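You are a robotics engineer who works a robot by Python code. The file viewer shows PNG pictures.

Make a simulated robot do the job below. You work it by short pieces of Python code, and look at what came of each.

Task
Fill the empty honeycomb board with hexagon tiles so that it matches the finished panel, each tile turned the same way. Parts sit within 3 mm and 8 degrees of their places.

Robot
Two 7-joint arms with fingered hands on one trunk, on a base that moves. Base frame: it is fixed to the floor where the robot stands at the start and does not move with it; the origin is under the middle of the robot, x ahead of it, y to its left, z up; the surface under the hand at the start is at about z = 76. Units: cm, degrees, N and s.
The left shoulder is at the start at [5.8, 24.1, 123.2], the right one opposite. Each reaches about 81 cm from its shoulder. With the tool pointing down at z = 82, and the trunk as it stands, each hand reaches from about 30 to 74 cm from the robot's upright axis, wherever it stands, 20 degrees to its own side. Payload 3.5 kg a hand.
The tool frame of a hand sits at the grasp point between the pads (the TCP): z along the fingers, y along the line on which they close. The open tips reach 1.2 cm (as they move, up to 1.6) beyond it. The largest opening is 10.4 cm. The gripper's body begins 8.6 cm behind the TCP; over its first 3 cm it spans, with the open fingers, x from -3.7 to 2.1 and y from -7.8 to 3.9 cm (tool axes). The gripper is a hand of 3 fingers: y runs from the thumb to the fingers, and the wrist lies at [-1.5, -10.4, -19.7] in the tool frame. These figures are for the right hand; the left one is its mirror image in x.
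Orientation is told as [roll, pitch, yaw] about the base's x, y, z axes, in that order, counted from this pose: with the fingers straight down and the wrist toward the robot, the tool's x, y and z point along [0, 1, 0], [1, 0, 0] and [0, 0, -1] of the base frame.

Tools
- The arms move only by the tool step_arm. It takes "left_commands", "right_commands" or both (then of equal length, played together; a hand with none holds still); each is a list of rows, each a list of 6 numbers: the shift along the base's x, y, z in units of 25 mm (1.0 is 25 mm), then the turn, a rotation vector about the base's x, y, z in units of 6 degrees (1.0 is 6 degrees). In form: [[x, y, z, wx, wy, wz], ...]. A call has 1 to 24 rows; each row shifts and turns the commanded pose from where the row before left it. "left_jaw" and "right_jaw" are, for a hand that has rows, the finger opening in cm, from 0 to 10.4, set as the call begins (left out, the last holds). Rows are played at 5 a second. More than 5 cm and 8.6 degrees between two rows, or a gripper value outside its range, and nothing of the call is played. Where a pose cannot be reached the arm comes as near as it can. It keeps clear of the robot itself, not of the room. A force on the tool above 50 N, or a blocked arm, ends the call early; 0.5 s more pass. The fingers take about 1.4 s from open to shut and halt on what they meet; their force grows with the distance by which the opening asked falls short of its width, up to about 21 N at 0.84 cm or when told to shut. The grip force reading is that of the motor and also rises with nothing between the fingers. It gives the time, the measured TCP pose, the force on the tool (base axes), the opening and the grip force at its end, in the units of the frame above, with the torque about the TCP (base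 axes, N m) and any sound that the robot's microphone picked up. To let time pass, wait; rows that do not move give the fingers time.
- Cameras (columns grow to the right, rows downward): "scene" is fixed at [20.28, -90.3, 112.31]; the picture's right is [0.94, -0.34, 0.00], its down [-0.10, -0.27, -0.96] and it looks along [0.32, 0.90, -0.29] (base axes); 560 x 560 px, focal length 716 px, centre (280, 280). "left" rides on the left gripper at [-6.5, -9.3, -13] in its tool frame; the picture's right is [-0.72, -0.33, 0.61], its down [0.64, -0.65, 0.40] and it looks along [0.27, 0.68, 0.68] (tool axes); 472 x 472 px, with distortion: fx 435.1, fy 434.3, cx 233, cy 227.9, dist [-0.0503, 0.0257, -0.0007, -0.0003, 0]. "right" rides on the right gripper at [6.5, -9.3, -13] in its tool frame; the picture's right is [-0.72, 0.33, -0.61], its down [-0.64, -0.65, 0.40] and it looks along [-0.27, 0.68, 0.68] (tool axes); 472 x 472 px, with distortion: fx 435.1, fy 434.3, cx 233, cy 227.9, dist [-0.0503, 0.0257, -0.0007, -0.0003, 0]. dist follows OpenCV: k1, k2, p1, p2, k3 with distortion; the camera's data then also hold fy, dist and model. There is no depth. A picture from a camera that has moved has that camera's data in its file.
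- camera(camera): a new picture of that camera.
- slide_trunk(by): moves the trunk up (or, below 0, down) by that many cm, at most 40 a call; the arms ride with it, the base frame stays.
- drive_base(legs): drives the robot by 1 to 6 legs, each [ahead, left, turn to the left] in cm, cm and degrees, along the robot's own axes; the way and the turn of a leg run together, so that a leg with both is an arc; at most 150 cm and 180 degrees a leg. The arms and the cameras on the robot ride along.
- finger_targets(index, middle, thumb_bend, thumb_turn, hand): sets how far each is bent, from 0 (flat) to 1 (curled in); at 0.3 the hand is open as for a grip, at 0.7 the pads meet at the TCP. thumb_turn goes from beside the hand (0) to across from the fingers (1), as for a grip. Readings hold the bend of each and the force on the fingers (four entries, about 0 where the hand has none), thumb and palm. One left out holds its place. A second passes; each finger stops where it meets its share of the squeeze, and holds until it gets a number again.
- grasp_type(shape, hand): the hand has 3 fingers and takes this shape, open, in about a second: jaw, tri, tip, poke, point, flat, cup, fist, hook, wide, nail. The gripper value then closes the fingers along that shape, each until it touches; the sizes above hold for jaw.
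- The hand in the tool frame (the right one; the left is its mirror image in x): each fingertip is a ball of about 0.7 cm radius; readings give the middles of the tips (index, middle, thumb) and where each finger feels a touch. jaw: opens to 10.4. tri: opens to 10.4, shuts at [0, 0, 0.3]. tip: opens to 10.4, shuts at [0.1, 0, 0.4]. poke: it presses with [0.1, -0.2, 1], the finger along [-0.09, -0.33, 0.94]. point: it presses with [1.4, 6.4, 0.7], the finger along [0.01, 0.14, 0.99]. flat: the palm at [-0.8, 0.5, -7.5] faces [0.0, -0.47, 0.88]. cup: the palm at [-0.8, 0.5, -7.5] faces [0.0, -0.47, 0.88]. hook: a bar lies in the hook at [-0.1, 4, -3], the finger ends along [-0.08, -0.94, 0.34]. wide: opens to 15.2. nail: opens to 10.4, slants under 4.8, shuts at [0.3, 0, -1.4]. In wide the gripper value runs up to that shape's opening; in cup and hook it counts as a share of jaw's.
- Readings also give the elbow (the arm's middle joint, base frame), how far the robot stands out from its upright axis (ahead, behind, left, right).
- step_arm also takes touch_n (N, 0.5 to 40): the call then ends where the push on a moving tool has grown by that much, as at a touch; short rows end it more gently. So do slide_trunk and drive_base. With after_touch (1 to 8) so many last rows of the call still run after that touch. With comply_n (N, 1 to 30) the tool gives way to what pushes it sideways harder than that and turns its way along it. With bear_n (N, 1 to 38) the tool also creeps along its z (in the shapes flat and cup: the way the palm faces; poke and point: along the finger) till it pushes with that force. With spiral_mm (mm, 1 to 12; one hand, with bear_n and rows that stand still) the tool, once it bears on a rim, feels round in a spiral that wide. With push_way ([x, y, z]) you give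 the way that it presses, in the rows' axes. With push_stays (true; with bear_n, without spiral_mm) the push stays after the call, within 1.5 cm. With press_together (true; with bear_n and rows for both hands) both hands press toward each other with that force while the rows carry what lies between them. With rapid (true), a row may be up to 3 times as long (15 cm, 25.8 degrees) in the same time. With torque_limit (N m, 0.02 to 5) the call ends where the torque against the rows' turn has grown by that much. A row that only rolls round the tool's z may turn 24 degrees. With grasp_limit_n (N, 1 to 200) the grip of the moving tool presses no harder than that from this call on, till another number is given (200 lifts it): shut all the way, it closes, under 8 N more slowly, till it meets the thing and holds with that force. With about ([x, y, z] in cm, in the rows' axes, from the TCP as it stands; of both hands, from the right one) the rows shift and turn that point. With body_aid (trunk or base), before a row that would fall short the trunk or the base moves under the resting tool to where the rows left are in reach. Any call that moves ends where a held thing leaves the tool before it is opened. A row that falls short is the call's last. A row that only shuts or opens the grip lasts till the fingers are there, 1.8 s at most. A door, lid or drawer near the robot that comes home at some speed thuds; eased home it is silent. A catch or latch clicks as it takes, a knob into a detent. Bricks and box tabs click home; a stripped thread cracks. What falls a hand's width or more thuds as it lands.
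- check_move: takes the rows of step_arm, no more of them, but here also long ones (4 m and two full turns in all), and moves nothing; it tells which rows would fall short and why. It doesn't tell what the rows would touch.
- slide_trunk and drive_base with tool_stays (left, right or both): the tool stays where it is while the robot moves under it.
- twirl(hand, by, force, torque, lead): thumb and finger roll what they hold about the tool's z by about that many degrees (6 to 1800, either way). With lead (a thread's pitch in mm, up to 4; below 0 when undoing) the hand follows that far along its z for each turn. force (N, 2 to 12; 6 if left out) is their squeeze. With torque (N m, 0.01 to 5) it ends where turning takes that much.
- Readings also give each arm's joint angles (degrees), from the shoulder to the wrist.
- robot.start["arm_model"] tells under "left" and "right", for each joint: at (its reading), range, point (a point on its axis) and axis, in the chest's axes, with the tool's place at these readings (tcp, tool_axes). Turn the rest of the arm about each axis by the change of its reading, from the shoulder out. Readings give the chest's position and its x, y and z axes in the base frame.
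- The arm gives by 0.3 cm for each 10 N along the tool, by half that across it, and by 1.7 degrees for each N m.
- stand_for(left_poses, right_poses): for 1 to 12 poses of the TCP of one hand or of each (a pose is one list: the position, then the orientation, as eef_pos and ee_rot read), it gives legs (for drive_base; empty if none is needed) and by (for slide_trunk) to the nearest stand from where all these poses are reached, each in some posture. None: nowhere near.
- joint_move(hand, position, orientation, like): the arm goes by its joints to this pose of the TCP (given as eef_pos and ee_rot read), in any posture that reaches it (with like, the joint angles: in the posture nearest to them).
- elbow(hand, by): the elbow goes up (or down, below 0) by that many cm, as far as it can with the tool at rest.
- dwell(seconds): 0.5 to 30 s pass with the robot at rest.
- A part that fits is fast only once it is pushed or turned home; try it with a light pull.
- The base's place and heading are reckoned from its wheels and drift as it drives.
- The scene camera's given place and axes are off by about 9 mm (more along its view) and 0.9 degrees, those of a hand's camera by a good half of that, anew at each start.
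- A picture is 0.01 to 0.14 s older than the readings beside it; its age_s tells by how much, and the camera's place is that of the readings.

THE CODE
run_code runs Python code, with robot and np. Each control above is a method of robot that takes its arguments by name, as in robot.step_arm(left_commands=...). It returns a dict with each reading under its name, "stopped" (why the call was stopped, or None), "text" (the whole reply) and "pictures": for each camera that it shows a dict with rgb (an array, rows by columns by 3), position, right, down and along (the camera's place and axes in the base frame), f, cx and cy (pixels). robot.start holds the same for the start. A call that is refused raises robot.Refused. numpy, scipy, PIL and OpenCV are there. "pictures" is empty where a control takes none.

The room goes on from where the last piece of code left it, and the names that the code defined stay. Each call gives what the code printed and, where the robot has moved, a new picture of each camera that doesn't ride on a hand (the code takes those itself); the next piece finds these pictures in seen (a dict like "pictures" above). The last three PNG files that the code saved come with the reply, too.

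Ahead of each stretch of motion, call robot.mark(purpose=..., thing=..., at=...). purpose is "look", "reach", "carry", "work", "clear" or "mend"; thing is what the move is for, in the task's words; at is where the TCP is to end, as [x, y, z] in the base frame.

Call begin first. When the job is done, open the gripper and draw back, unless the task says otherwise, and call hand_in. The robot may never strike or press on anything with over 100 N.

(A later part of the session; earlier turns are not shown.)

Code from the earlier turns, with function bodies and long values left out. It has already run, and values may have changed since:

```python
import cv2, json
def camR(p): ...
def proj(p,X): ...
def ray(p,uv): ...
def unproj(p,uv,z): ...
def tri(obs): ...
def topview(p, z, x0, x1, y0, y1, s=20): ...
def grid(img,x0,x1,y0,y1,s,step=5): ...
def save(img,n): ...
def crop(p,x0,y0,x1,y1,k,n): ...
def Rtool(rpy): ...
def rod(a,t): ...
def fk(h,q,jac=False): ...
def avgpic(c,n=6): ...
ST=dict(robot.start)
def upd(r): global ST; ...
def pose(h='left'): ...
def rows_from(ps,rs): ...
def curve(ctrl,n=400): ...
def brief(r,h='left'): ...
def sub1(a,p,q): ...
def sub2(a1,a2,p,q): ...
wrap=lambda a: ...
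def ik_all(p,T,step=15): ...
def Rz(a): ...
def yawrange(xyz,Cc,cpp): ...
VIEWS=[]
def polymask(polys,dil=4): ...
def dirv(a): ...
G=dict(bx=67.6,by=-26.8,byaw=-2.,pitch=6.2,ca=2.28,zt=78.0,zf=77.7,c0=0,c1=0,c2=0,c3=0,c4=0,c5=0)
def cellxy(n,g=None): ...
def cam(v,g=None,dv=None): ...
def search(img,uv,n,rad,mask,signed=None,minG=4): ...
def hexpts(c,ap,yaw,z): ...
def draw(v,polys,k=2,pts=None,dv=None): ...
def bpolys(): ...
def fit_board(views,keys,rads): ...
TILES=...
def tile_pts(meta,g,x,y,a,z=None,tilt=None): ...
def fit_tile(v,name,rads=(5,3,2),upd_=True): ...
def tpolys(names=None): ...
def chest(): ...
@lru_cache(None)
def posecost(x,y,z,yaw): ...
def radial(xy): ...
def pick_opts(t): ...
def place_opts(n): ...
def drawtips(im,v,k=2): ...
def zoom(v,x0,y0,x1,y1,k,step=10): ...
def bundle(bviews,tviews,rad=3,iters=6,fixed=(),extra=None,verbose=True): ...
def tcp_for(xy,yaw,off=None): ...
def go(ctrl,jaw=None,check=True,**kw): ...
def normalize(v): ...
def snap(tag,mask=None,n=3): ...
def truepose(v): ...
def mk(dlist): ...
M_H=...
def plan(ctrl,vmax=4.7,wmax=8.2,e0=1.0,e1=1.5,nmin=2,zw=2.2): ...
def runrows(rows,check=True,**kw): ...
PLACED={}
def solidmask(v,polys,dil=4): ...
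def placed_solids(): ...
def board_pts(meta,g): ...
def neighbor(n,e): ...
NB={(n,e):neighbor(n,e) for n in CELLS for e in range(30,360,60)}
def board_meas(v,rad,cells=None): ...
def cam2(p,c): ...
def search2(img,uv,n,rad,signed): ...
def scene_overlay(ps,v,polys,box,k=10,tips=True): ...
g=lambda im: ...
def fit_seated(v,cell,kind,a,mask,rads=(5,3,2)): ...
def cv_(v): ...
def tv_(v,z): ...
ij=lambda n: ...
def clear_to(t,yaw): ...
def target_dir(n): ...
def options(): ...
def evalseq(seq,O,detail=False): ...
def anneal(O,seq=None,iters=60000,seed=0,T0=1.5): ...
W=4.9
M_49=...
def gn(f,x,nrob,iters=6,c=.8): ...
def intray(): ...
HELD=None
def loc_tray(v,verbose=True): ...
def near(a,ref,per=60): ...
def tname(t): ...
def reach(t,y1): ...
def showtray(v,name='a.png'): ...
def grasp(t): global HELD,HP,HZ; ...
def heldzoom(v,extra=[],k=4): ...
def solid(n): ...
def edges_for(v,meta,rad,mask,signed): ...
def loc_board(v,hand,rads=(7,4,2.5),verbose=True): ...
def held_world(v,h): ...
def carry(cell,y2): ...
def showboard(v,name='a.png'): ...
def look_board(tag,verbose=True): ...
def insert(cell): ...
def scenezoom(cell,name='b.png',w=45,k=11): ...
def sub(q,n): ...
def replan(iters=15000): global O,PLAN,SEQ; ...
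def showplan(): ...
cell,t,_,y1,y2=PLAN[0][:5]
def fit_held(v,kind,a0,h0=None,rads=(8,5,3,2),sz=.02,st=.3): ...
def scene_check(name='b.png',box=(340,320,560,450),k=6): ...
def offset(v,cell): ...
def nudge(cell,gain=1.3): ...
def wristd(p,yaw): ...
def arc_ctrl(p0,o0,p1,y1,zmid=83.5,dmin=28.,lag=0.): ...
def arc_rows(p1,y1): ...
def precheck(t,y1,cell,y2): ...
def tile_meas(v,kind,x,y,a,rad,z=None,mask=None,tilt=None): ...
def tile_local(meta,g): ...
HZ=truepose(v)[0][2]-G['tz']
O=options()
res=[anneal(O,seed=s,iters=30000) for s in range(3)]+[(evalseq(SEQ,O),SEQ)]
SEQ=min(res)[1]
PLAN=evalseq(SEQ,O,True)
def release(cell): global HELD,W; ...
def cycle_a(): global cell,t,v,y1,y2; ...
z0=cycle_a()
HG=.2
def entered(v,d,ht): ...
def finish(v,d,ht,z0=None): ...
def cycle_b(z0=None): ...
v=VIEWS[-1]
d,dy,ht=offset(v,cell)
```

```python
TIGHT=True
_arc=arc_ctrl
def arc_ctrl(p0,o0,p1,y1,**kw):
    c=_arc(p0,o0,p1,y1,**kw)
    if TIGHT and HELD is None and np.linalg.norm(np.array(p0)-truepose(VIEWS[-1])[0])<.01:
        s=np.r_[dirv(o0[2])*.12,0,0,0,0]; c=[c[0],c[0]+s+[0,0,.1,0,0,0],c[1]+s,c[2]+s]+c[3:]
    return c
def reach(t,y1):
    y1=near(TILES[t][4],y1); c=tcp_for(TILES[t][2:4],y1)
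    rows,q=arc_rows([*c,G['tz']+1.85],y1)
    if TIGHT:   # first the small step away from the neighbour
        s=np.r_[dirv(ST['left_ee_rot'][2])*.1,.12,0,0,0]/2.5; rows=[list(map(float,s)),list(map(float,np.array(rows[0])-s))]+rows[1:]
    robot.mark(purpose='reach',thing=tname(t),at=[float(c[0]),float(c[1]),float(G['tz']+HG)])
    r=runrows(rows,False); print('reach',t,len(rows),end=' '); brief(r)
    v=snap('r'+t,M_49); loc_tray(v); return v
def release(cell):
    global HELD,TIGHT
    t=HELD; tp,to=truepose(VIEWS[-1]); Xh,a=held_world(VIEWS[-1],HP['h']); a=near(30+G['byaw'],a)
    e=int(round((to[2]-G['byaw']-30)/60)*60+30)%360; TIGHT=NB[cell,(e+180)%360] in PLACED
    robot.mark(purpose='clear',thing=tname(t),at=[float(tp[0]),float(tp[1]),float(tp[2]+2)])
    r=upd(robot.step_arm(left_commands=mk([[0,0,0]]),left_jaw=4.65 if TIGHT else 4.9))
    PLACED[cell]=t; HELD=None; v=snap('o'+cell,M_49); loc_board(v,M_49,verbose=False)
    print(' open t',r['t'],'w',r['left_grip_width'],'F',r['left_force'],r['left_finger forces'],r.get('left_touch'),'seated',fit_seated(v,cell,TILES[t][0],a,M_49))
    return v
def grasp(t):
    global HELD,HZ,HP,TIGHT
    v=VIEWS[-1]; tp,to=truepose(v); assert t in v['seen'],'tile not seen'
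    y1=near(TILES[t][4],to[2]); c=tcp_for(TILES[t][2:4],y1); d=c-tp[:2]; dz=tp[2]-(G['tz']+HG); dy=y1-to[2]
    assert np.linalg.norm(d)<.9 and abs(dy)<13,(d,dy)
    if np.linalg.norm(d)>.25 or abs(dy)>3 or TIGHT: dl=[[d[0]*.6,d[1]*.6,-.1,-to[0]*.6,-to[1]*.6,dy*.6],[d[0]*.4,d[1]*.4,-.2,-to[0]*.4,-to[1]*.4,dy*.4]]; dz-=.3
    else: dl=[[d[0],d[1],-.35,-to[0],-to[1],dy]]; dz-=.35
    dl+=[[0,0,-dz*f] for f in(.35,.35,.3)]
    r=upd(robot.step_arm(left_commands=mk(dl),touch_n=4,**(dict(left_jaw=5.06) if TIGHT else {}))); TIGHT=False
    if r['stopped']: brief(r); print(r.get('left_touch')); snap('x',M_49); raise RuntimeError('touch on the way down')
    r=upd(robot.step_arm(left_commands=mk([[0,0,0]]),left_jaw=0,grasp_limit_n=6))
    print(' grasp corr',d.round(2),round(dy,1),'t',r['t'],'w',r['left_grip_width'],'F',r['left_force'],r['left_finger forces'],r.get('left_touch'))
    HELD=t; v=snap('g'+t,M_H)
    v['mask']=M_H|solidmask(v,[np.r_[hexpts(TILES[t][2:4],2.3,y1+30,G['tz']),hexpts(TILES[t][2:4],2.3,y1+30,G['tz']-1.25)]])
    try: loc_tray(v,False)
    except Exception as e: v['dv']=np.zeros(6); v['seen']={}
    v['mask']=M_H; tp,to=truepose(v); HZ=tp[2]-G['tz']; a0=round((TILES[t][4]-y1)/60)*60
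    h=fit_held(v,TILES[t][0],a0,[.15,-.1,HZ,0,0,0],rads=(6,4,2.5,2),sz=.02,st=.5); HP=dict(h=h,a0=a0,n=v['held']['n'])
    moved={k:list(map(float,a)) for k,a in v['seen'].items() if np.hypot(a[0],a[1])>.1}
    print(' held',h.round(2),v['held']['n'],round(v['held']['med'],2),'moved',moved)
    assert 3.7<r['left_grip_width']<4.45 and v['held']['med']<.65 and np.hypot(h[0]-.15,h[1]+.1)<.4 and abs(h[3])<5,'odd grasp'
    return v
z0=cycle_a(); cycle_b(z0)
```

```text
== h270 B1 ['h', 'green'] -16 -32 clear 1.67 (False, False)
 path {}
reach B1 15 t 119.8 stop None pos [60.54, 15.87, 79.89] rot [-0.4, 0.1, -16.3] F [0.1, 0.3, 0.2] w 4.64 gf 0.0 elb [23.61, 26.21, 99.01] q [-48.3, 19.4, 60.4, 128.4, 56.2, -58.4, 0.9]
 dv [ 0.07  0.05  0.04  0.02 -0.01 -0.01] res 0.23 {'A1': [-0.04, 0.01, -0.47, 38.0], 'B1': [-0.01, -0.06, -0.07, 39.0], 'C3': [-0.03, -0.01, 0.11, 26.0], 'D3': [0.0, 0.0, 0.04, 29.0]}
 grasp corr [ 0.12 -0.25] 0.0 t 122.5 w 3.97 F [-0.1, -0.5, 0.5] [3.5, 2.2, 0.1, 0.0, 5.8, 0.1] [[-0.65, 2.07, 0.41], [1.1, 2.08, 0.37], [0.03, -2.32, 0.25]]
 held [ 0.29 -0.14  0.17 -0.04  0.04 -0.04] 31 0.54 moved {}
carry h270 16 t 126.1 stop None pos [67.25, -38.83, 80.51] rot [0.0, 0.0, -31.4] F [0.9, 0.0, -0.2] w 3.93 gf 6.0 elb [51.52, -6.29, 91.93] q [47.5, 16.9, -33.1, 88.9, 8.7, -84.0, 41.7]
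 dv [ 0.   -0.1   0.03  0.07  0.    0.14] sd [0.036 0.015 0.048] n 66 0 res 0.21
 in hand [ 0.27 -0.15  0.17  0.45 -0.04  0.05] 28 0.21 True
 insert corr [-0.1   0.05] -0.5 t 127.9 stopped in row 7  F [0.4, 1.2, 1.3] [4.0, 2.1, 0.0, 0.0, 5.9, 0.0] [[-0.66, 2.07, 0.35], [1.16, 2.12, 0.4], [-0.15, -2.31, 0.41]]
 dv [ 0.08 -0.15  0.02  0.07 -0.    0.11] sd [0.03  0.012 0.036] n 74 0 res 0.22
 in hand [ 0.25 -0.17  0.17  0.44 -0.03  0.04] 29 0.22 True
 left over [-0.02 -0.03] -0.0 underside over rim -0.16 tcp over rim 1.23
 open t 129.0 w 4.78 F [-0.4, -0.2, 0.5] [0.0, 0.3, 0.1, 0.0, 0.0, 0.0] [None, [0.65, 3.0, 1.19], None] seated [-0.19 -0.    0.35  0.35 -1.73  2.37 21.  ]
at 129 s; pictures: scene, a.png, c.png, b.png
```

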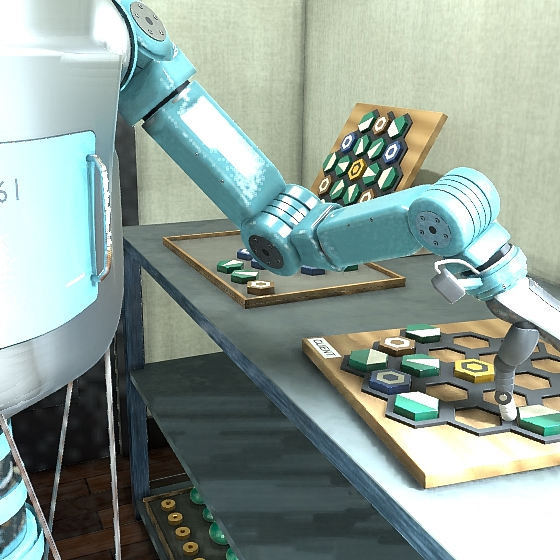

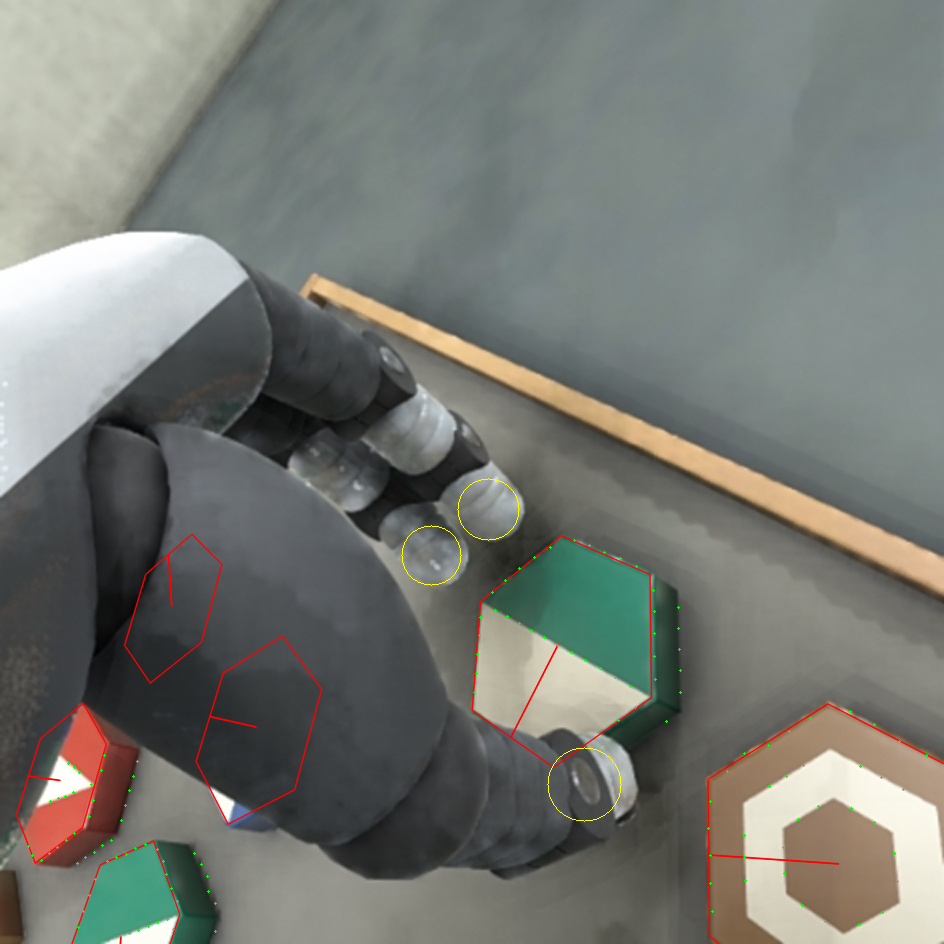

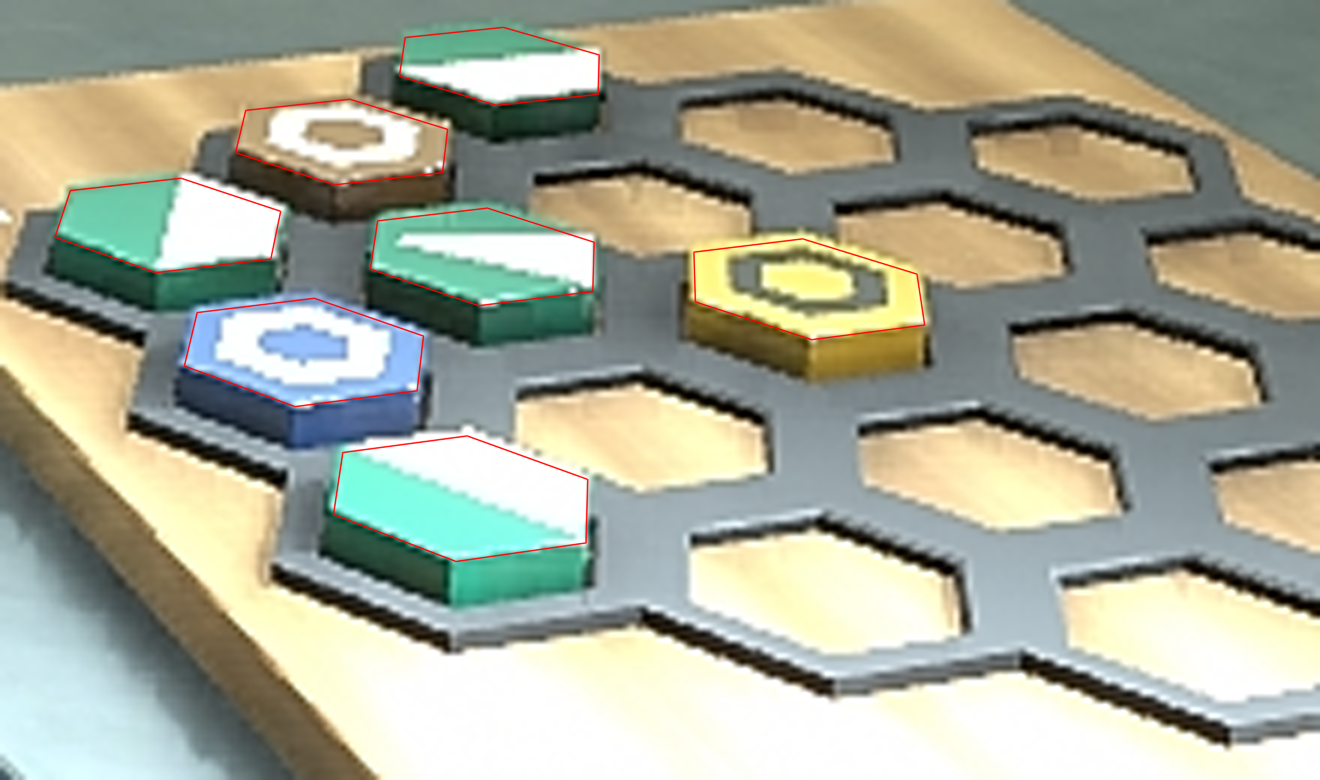

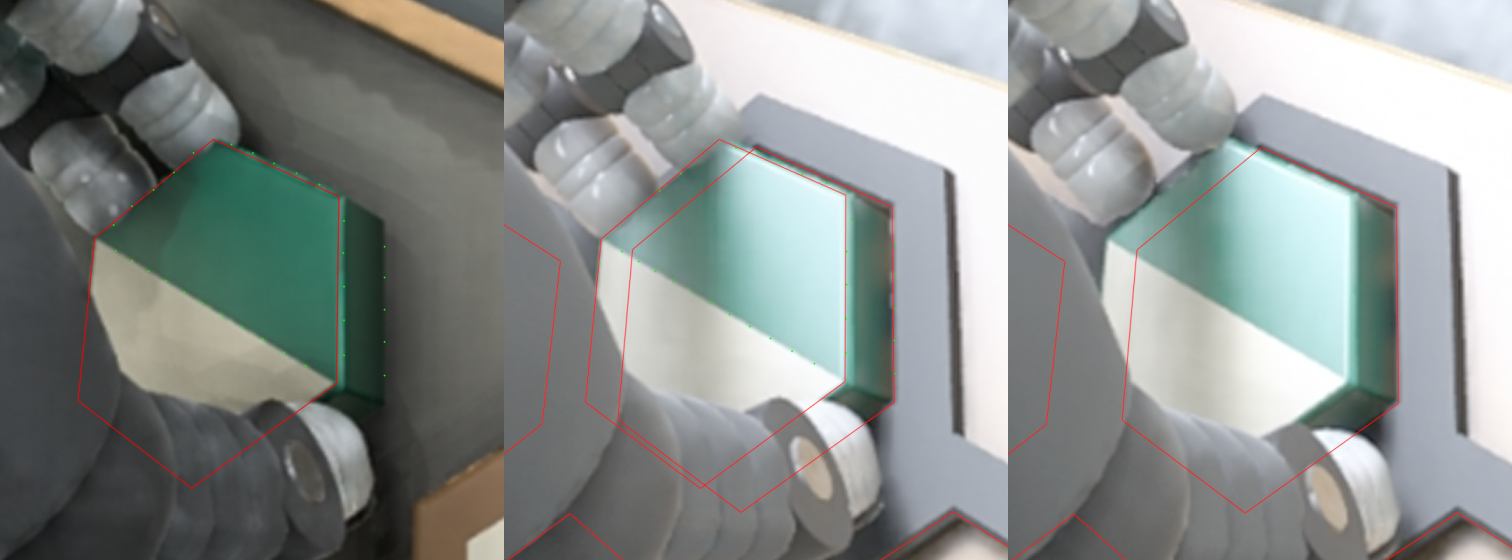

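```python
z0=cycle_a(); cycle_b(z0)
```

```text
== r240 A1 ['r', 'brown'] -17 -92 clear 0.65 (False, False)
 path {}
reach A1 17 t 132.7 stop None pos [54.13, 15.01, 79.98] rot [0.1, -0.1, -17.6] F [-0.4, -0.1, -0.5] w 4.82 gf 0.0 elb [16.82, 22.59, 98.71] q [-50.6, 4.6, 61.7, 137.9, 57.1, -59.1, -7.9]
 dv [-0.01  0.05  0.03  0.02 -0.01  0.  ] res 0.22 {'A1': [0.03, 0.01, -0.01, 60.0], 'B3': [-0.01, -0.04, 0.16, 30.0], 'C3': [-0.01, -0.01, 0.05, 36.0]}
 grasp corr [ 0.01 -0.13] 0.2 t 134.9 w 4.12 F [0.0, -0.6, 0.6] [3.2, 1.6, 0.1, 0.0, 4.8, 0.0] [[-0.67, 2.17, 0.39], [1.09, 2.13, 0.37], [-0.03, -2.17, 0.3]]
 held [ 0.16 -0.03  0.21 -0.46  0.01  0.05] 49 0.19 moved {}
carry r240 16 t 138.6 stop None pos [61.82, -35.47, 80.31] rot [0.2, 0.3, -91.0] F [0.0, -0.4, -0.2] w 4.03 gf 6.2 elb [54.14, 0.18, 93.45] q [44.5, 30.6, -31.6, 94.4, 54.0, -72.8, -17.1]
 dv [-0.02 -0.08  0.01  0.   -0.07  0.05] sd [0.018 0.022 0.035] n 51 0 res 0.29
 in hand [ 0.2  -0.07  0.21 -1.03 -0.05  0.04] 19 0.45 False
 insert corr [-0.06  0.3 ] -0.1 t 140.4 stopped in row 6  F [-0.1, -1.1, 0.3] [3.6, 2.6, 0.0, 0.0, 5.3, 0.0] [[-0.72, 2.18, 0.46], [1.11, 2.23, 0.39], [-0.03, -2.12, 0.26]]
 dv [ 0.    0.02 -0.04  0.01 -0.05  0.05] sd [0.019 0.022 0.031] n 52 0 res 0.41
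 in hand [ 0.14 -0.1   0.2  -0.59 -0.02  0.01] 28 0.4 False
 left over [ 0.04 -0.03] -0.2 underside over rim -0.00 tcp over rim 1.42
 nudge [ 0.06 -0.03] -0.2 t 142.1 stopped in row 6  F [-0.8, 0.0, 1.0] [3.7, 2.5, 0.1, 0.0, 5.6, 0.0] [[-0.55, 2.15, 0.38], [1.16, 2.28, 0.4], [0.03, -2.15, 0.29]]
 dv [ 0.02 -0.01  0.    0.   -0.07  0.09] sd [0.015 0.022 0.03 ] n 57 0 res 0.32
 in hand [ 0.12 -0.07  0.2   1.39 -0.01 -0.01] 33 0.47 False
 left over [-0.04 -0.02] -0.1 underside over rim -0.06 tcp over rim 1.36
NOT RELEASED
at 142 s; pictures: scene, a.png, c.png, b.png
```

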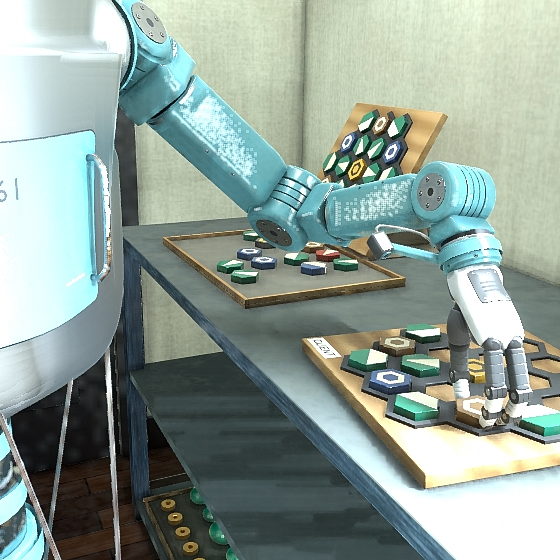

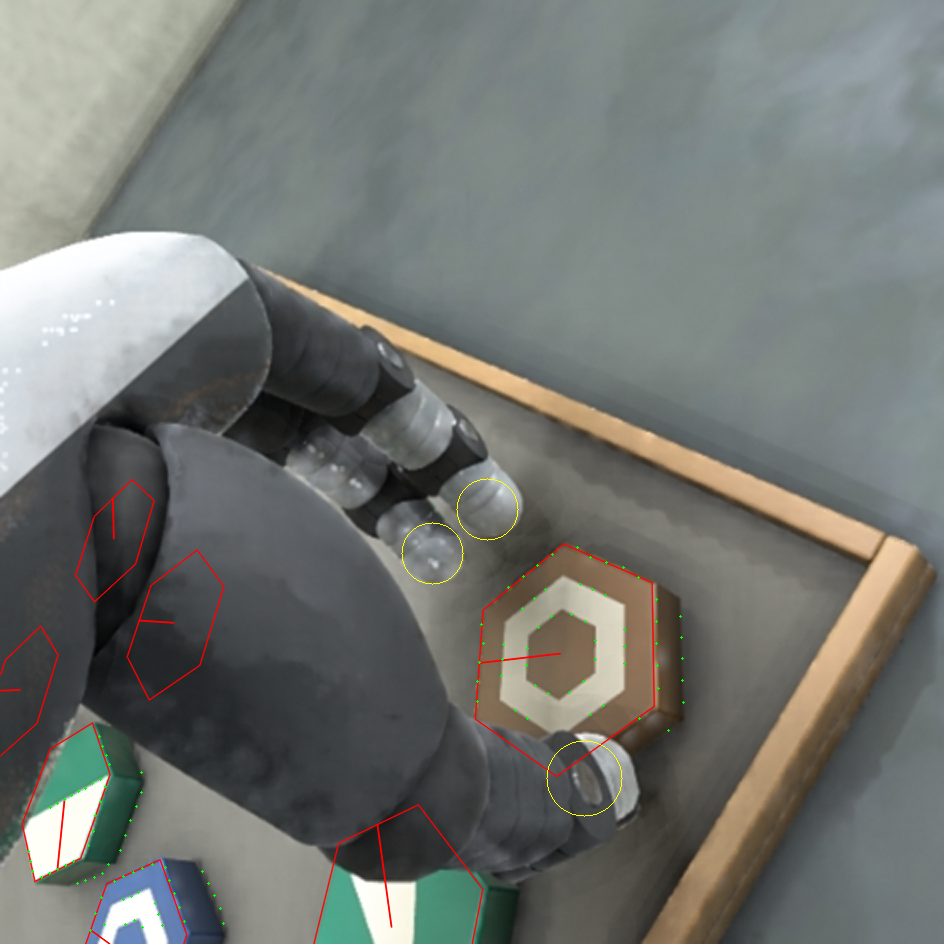

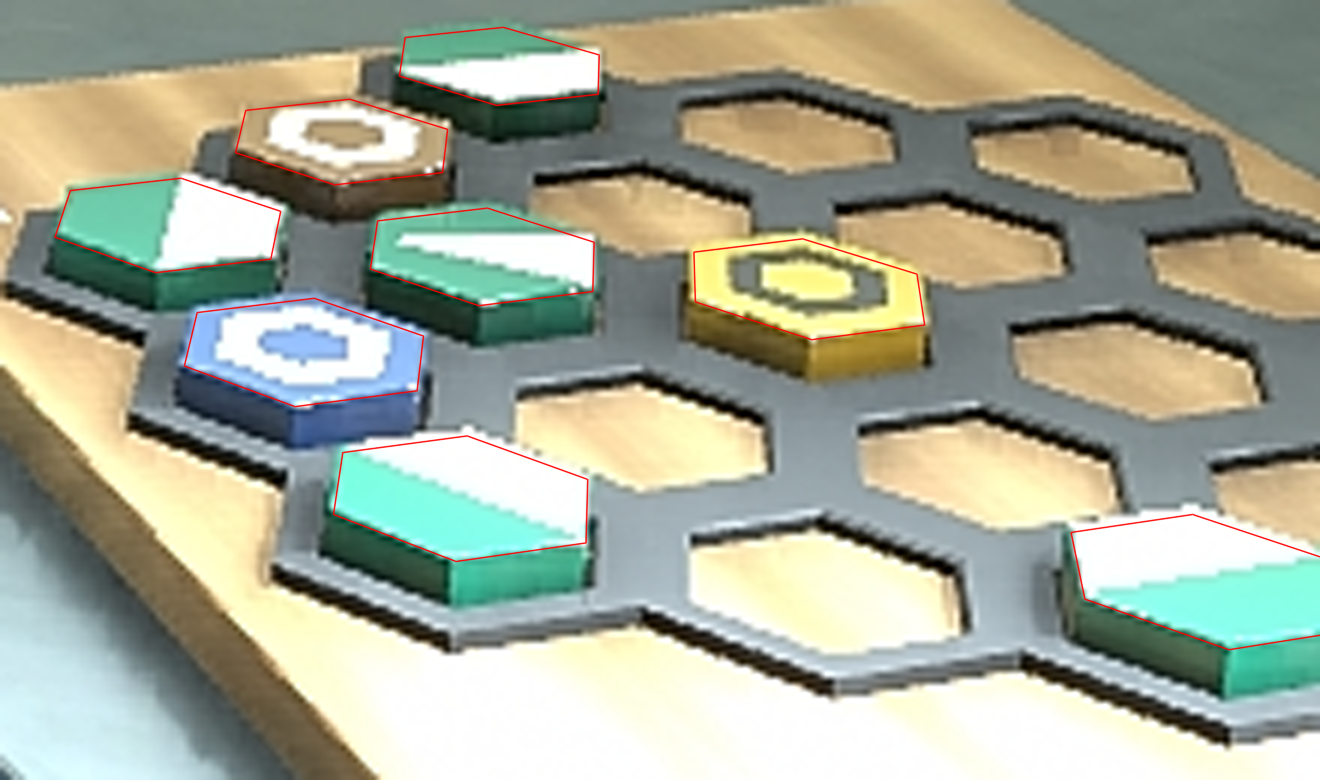

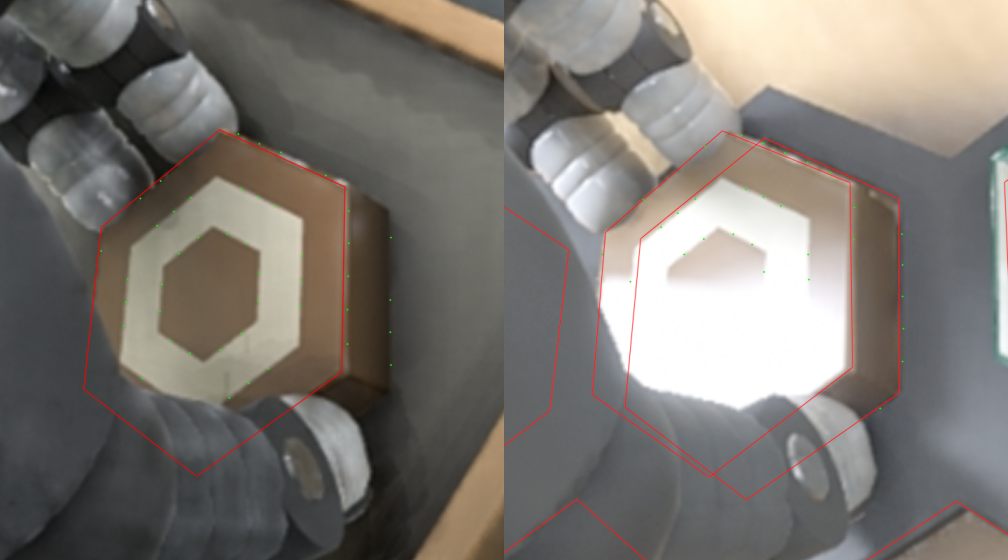

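```python
V={x['tag']:x for x in VIEWS}
save(np.hstack([g(zoom(V[k],280,258,335,385,6,10)) for k in ('nr120','ih90','ir240','nr240')]),'a.png')
ps=avgpic('scene',6); vv=V['nr240']; crop(ps,440,385,525,440,14,'b.png')
showboard(vv,'c.png'); print(truepose(vv),vv['raw'],ST['left_moment'],ST['left_fingertips'])
```

```text
(array([ 61.80071712, -35.19194029,  79.46199307]), array([  0.19902391,   0.22434939, -90.92787784])) (array([ 61.77, -35.3 ,  79.42]), array([ 61.79716452, -35.06183983,  79.49890421])) [0.02, -0.02, -0.01] [[-0.69, 2.66, 0.41], [1.1, 2.68, 0.38], [0.02, -2.82, 0.32]]
at 142 s; pictures: a.png, b.png, c.png
```

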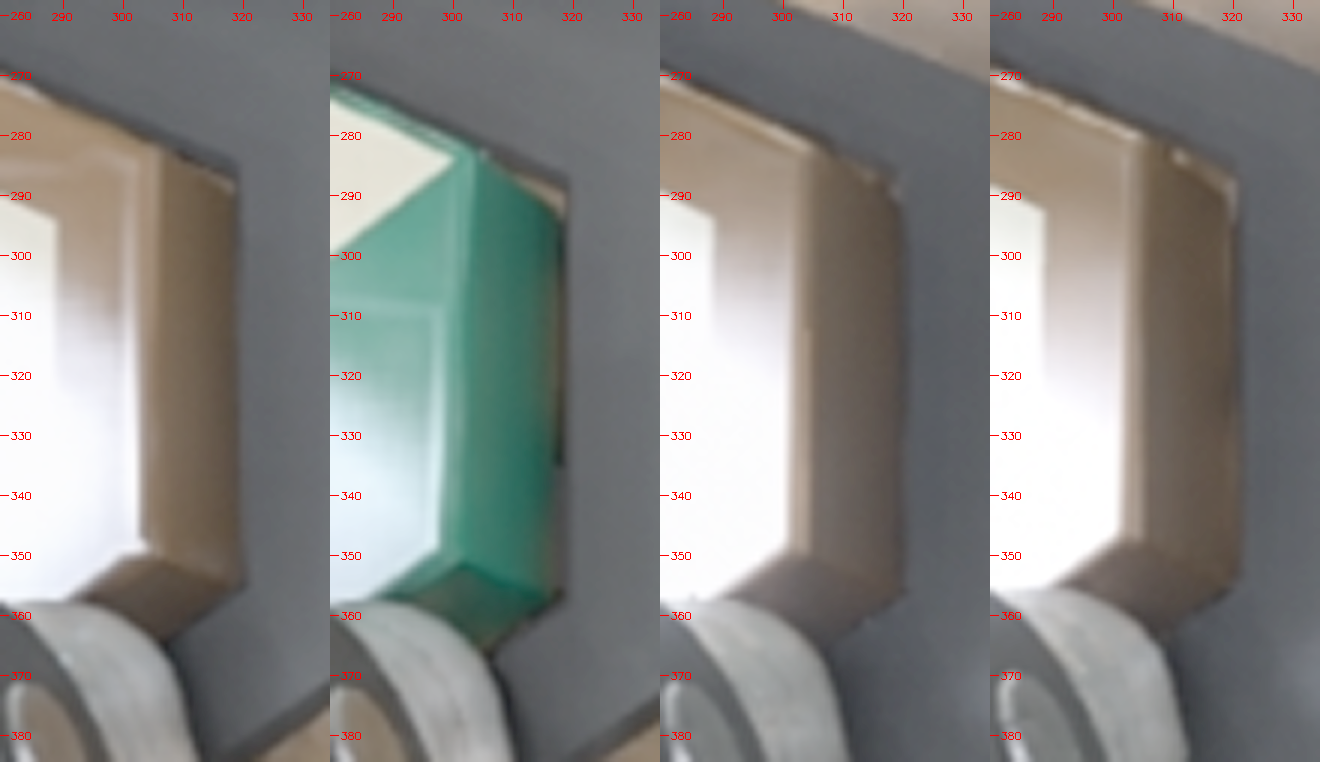

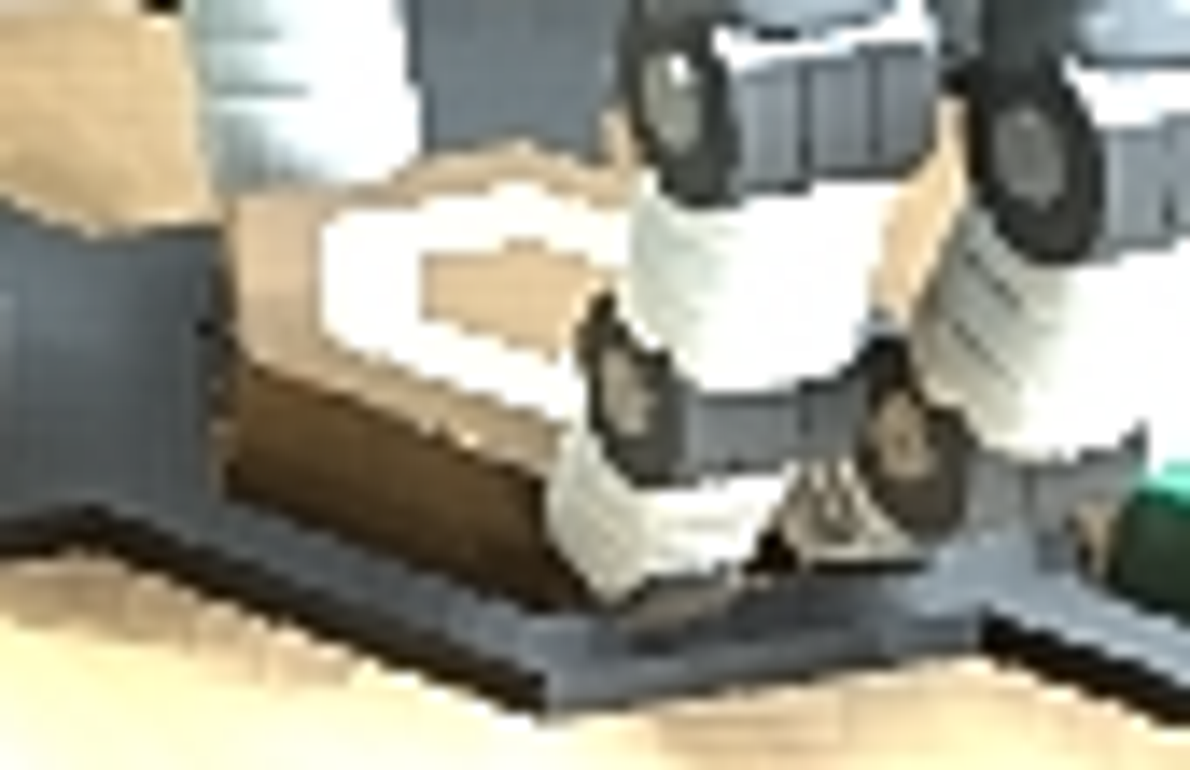

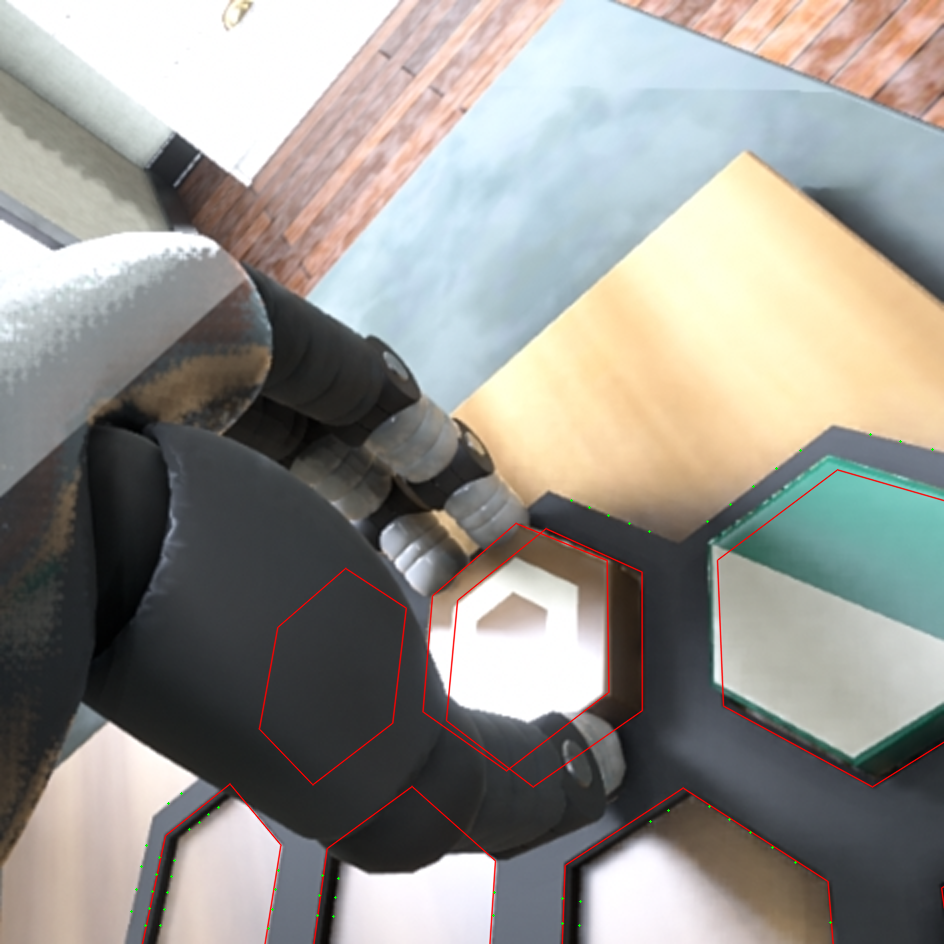

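```python
r=upd(robot.step_arm(left_commands=mk([[0,0,-.16],[0,0,0],[0,0,0],[0,0,0]])))
print(r['left_force'],r['left_mean force'],r['left_moment'],r['left_finger forces'],r.get('left_touch'),r['left_eef_pos'])
v=look_board('pr240'); d,dy,ht=offset(v,cell); print(d.round(2),ht,truepose(v)[0][2]-G['zt'])
save(np.hstack([g(zoom(x,200,235,340,410,4,20)) for x in (V['nr240'],v)]),'a.png')
ps=avgpic('scene',6); crop(ps,440,385,525,440,14,'b.png')
```

```text
[-0.4, -0.5, 1.3] [-0.42, -0.87, 1.71] [0.01, 0.03, 0.02] [3.8, 2.5, 0.1, 0.0, 5.7, 0.0] [[-0.58, 2.15, 0.37], [1.17, 2.2, 0.47], [0.0, -2.21, 0.3]] [61.75, -35.31, 79.38]
 dv [ 0.02 -0.01  0.01  0.01 -0.07  0.08] sd [0.019 0.022 0.031] n 52 0 res 0.39
 in hand [ 0.15 -0.05  0.2   1.24  0.01  0.02] 35 0.25 False
[-0.02 -0.01] -0.0970894513960161 1.3266263352288519
at 143 s; pictures: scene, a.png, b.png
```

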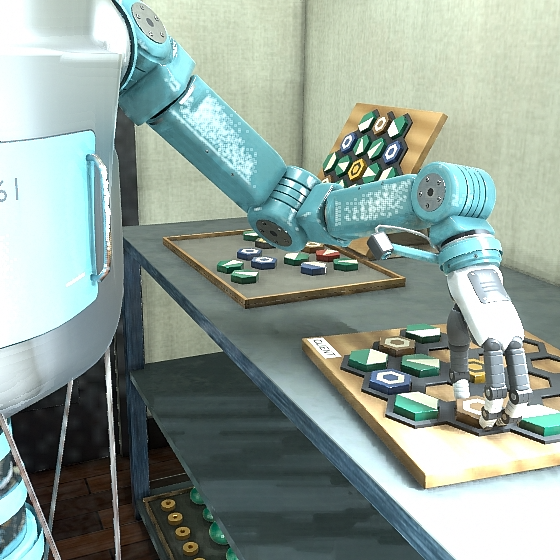

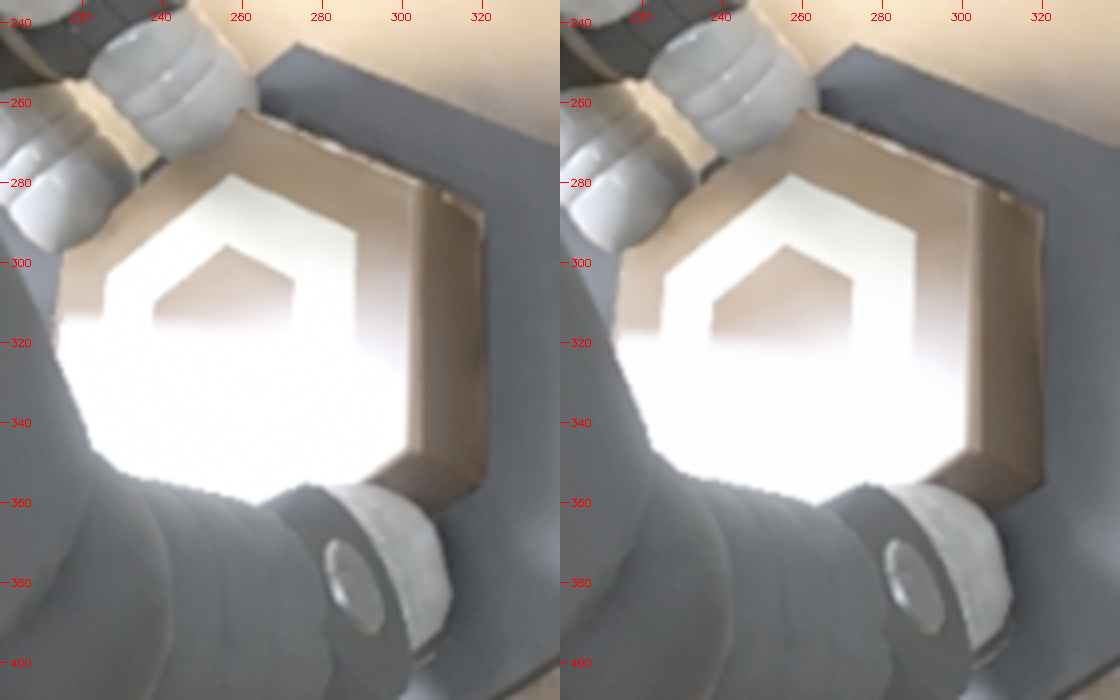

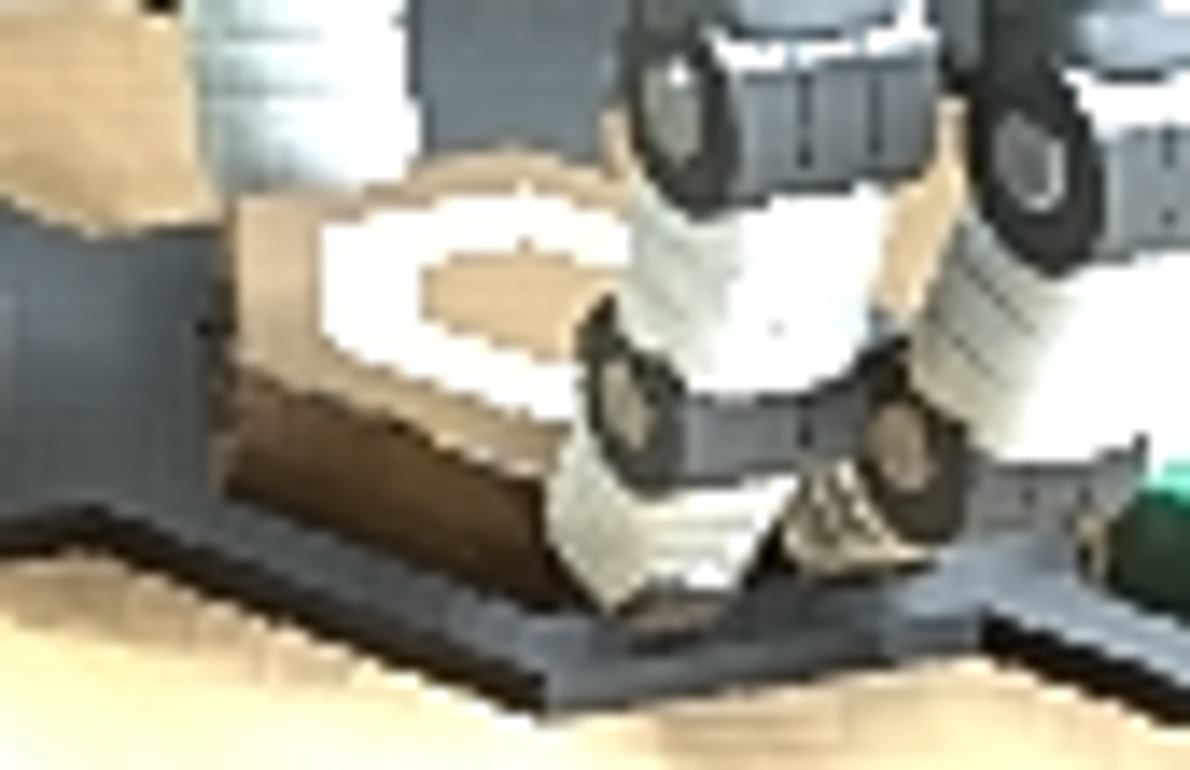

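```python
BIAS=np.array([-.03,-.04])
r=upd(robot.step_arm(left_commands=mk([[.025,-.075,.05],[0,0,0]]+[[0,0,-.1]]*4),touch_n=2.5))
print((r['stopped'] or 'no stop')[:17],r['left_force'],r['left_moment'],r['left_finger forces'],r.get('left_touch'),r['left_eef_pos'])
v=look_board('qr240'); d,dy,ht=offset(v,cell); print(d.round(2),ht,truepose(v)[0][2]-G['zt'])
finish(v,d,ht); ps=avgpic('scene',6); crop(ps,440,385,525,440,14,'c.png')
```

```text
stopped in row 6  [0.3, -0.6, 0.5] [-0.01, 0.01, -0.02] [3.8, 2.4, 0.0, 0.0, 6.1, 0.1] [[-0.54, 2.18, 0.31], [1.14, 2.05, 0.25], [-0.06, -2.15, 0.27]] [61.85, -35.23, 79.34]
 dv [ 0.03 -0.1   0.03 -0.   -0.11  0.04] sd [0.018 0.019 0.029] n 55 0 res 0.35
 in hand [ 0.15 -0.05  0.21 -1.1   0.    0.03] 36 0.56 False
[-0.01  0.04] -0.1516941656945079 1.2721530104937813
 open t 145.7 w 4.79 F [-0.4, -0.8, -0.5] [0.0, 0.0, 0.1, 0.0, 0.0, 0.0] None seated [-0.12  0.15  0.69  0.37  2.56  2.53 19.  ]
at 146 s; pictures: scene, b.png, c.png
```

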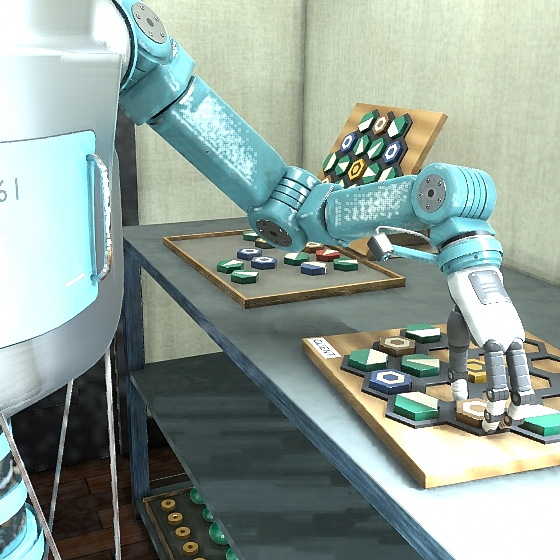

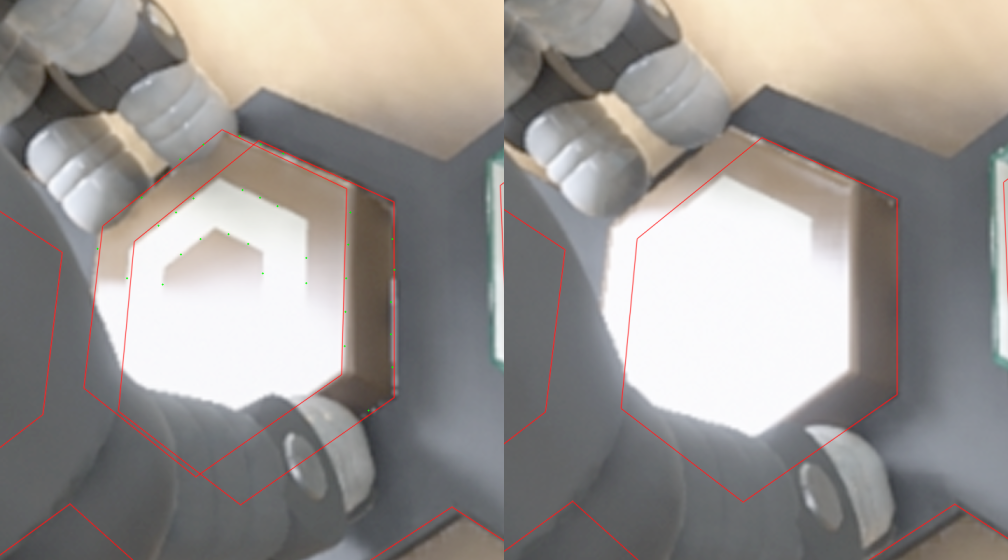

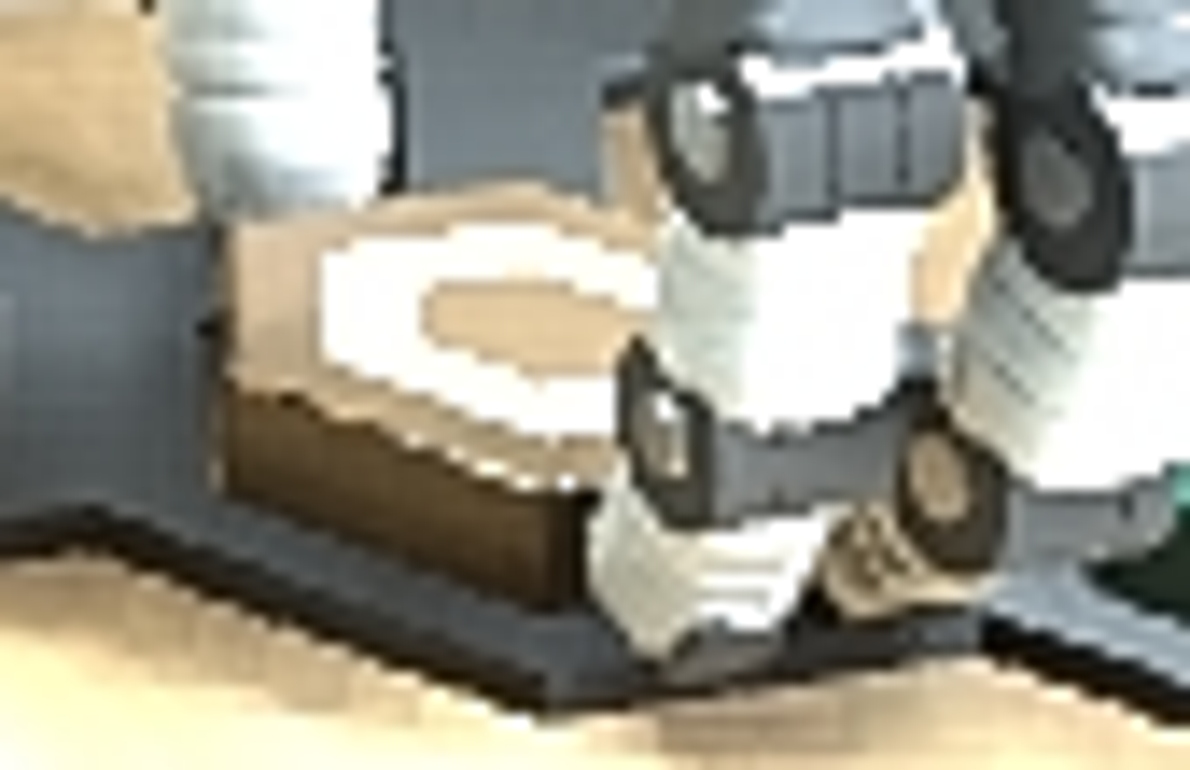

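```python
ps=avgpic('scene',6)
save(scene_overlay(ps,None,[hexpts(cellxy(n),2.15,G['byaw'],G['zf']+G['th']) for n in PLACED],(385,380,560,445),8,False),'a.png')
```

```text
at 146 s; pictures: a.png
```

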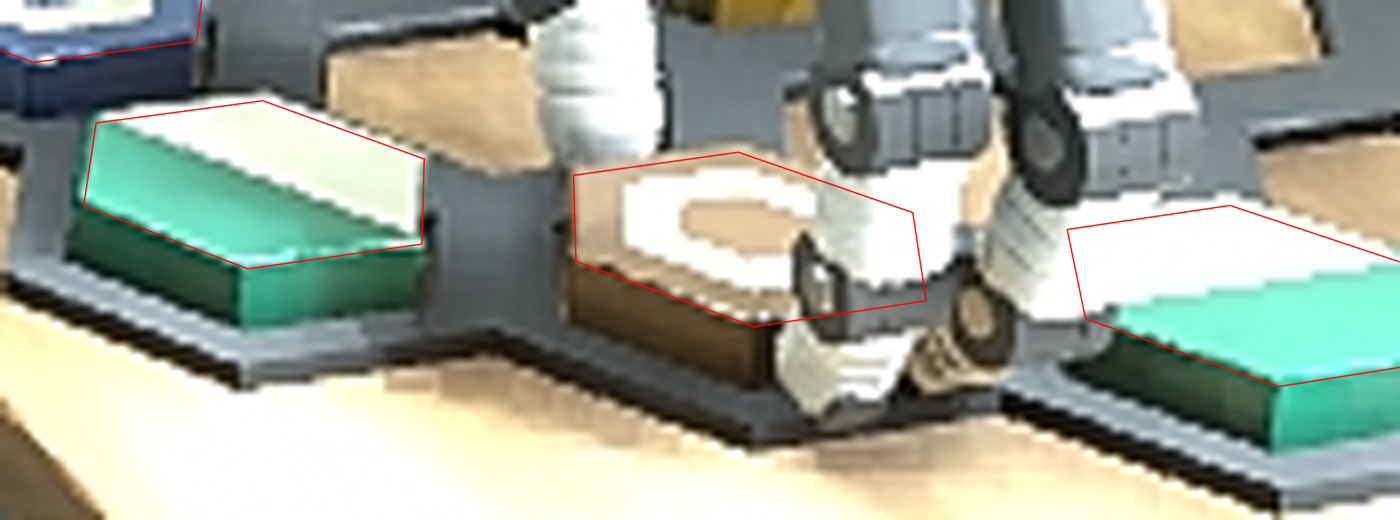

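```python
z0=cycle_a(); cycle_b(z0)
```

```text
== h330 C3 ['h', 'green'] -29 -32 clear 0.54 (False, False)
 path {}
reach C3 18 t 149.6 stop None pos [65.81, 30.1, 79.88] rot [0.3, -0.5, -29.3] F [0.0, -0.1, -0.3] w 4.89 gf 0.1 elb [30.53, 28.02, 99.15] q [-42.9, 31.8, 73.6, 88.9, 85.6, -66.3, -46.9]
 dv [ 0.04 -0.12 -0.01 -0.03  0.    0.03] res 0.15 {'B3': [-0.01, 0.07, -1.16, 40.0], 'C2': [-0.02, 0.01, 0.4, 51.0], 'C3': [0.02, 0.01, -0.25, 40.0], 'D2': [-0.02, 0.01, -0.27, 43.0], 'D4': [-0.0, 0.03, 0.1, 34.0]}
 grasp corr [-0.06 -0.2 ] -0.0 t 151.8 w 4.01 F [-1.1, -0.2, 0.6] [2.8, 1.2, 0.0, 0.0, 4.5, 0.0] [[-0.7, 2.16, 0.42], [1.13, 2.12, 0.5], [-0.02, -2.26, 0.49]]
 held [ 0.3  -0.09  0.37 -0.8  -0.01  0.03] 28 0.21 moved {}
STOPPED stopped in row 4 (left hand): the held thing left the tool; the commanded pose is now the measured one
carry h330 18 t 152.9 stop stopped in row 4 (left hand): the held thing left the tool; the commanded pose is now the measured one pos [65.98, 28.86, 80.91] rot [-0.2, -0.2, -29.3] F [0.2, -0.2, 0.1] w 2.13 gf 0.1 elb [30.53, 28.0, 99.68] q [-43.8, 32.2, 74.0, 92.0, 85.1, -67.2, -43.1]
Traceback (most recent call last):
  File "code66", line 2, in <module>
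    z0=cycle_a(); cycle_b(z0)
                  ~~~~~~~^^^^
  File "code59", line 15, in cycle_b
    v=carry(cell,y2); v,d,dy,ht=insert(cell)
  File "code39", line 50, in carry
    r=runrows(rows,False); print('carry',cell,len(rows),end=' '); brief(r); assert not r['stopped']
                                                                                   ^^^^^^^^^^^^^^^^
AssertionError
at 153 s; pictures: scene, a.png, c.png
```

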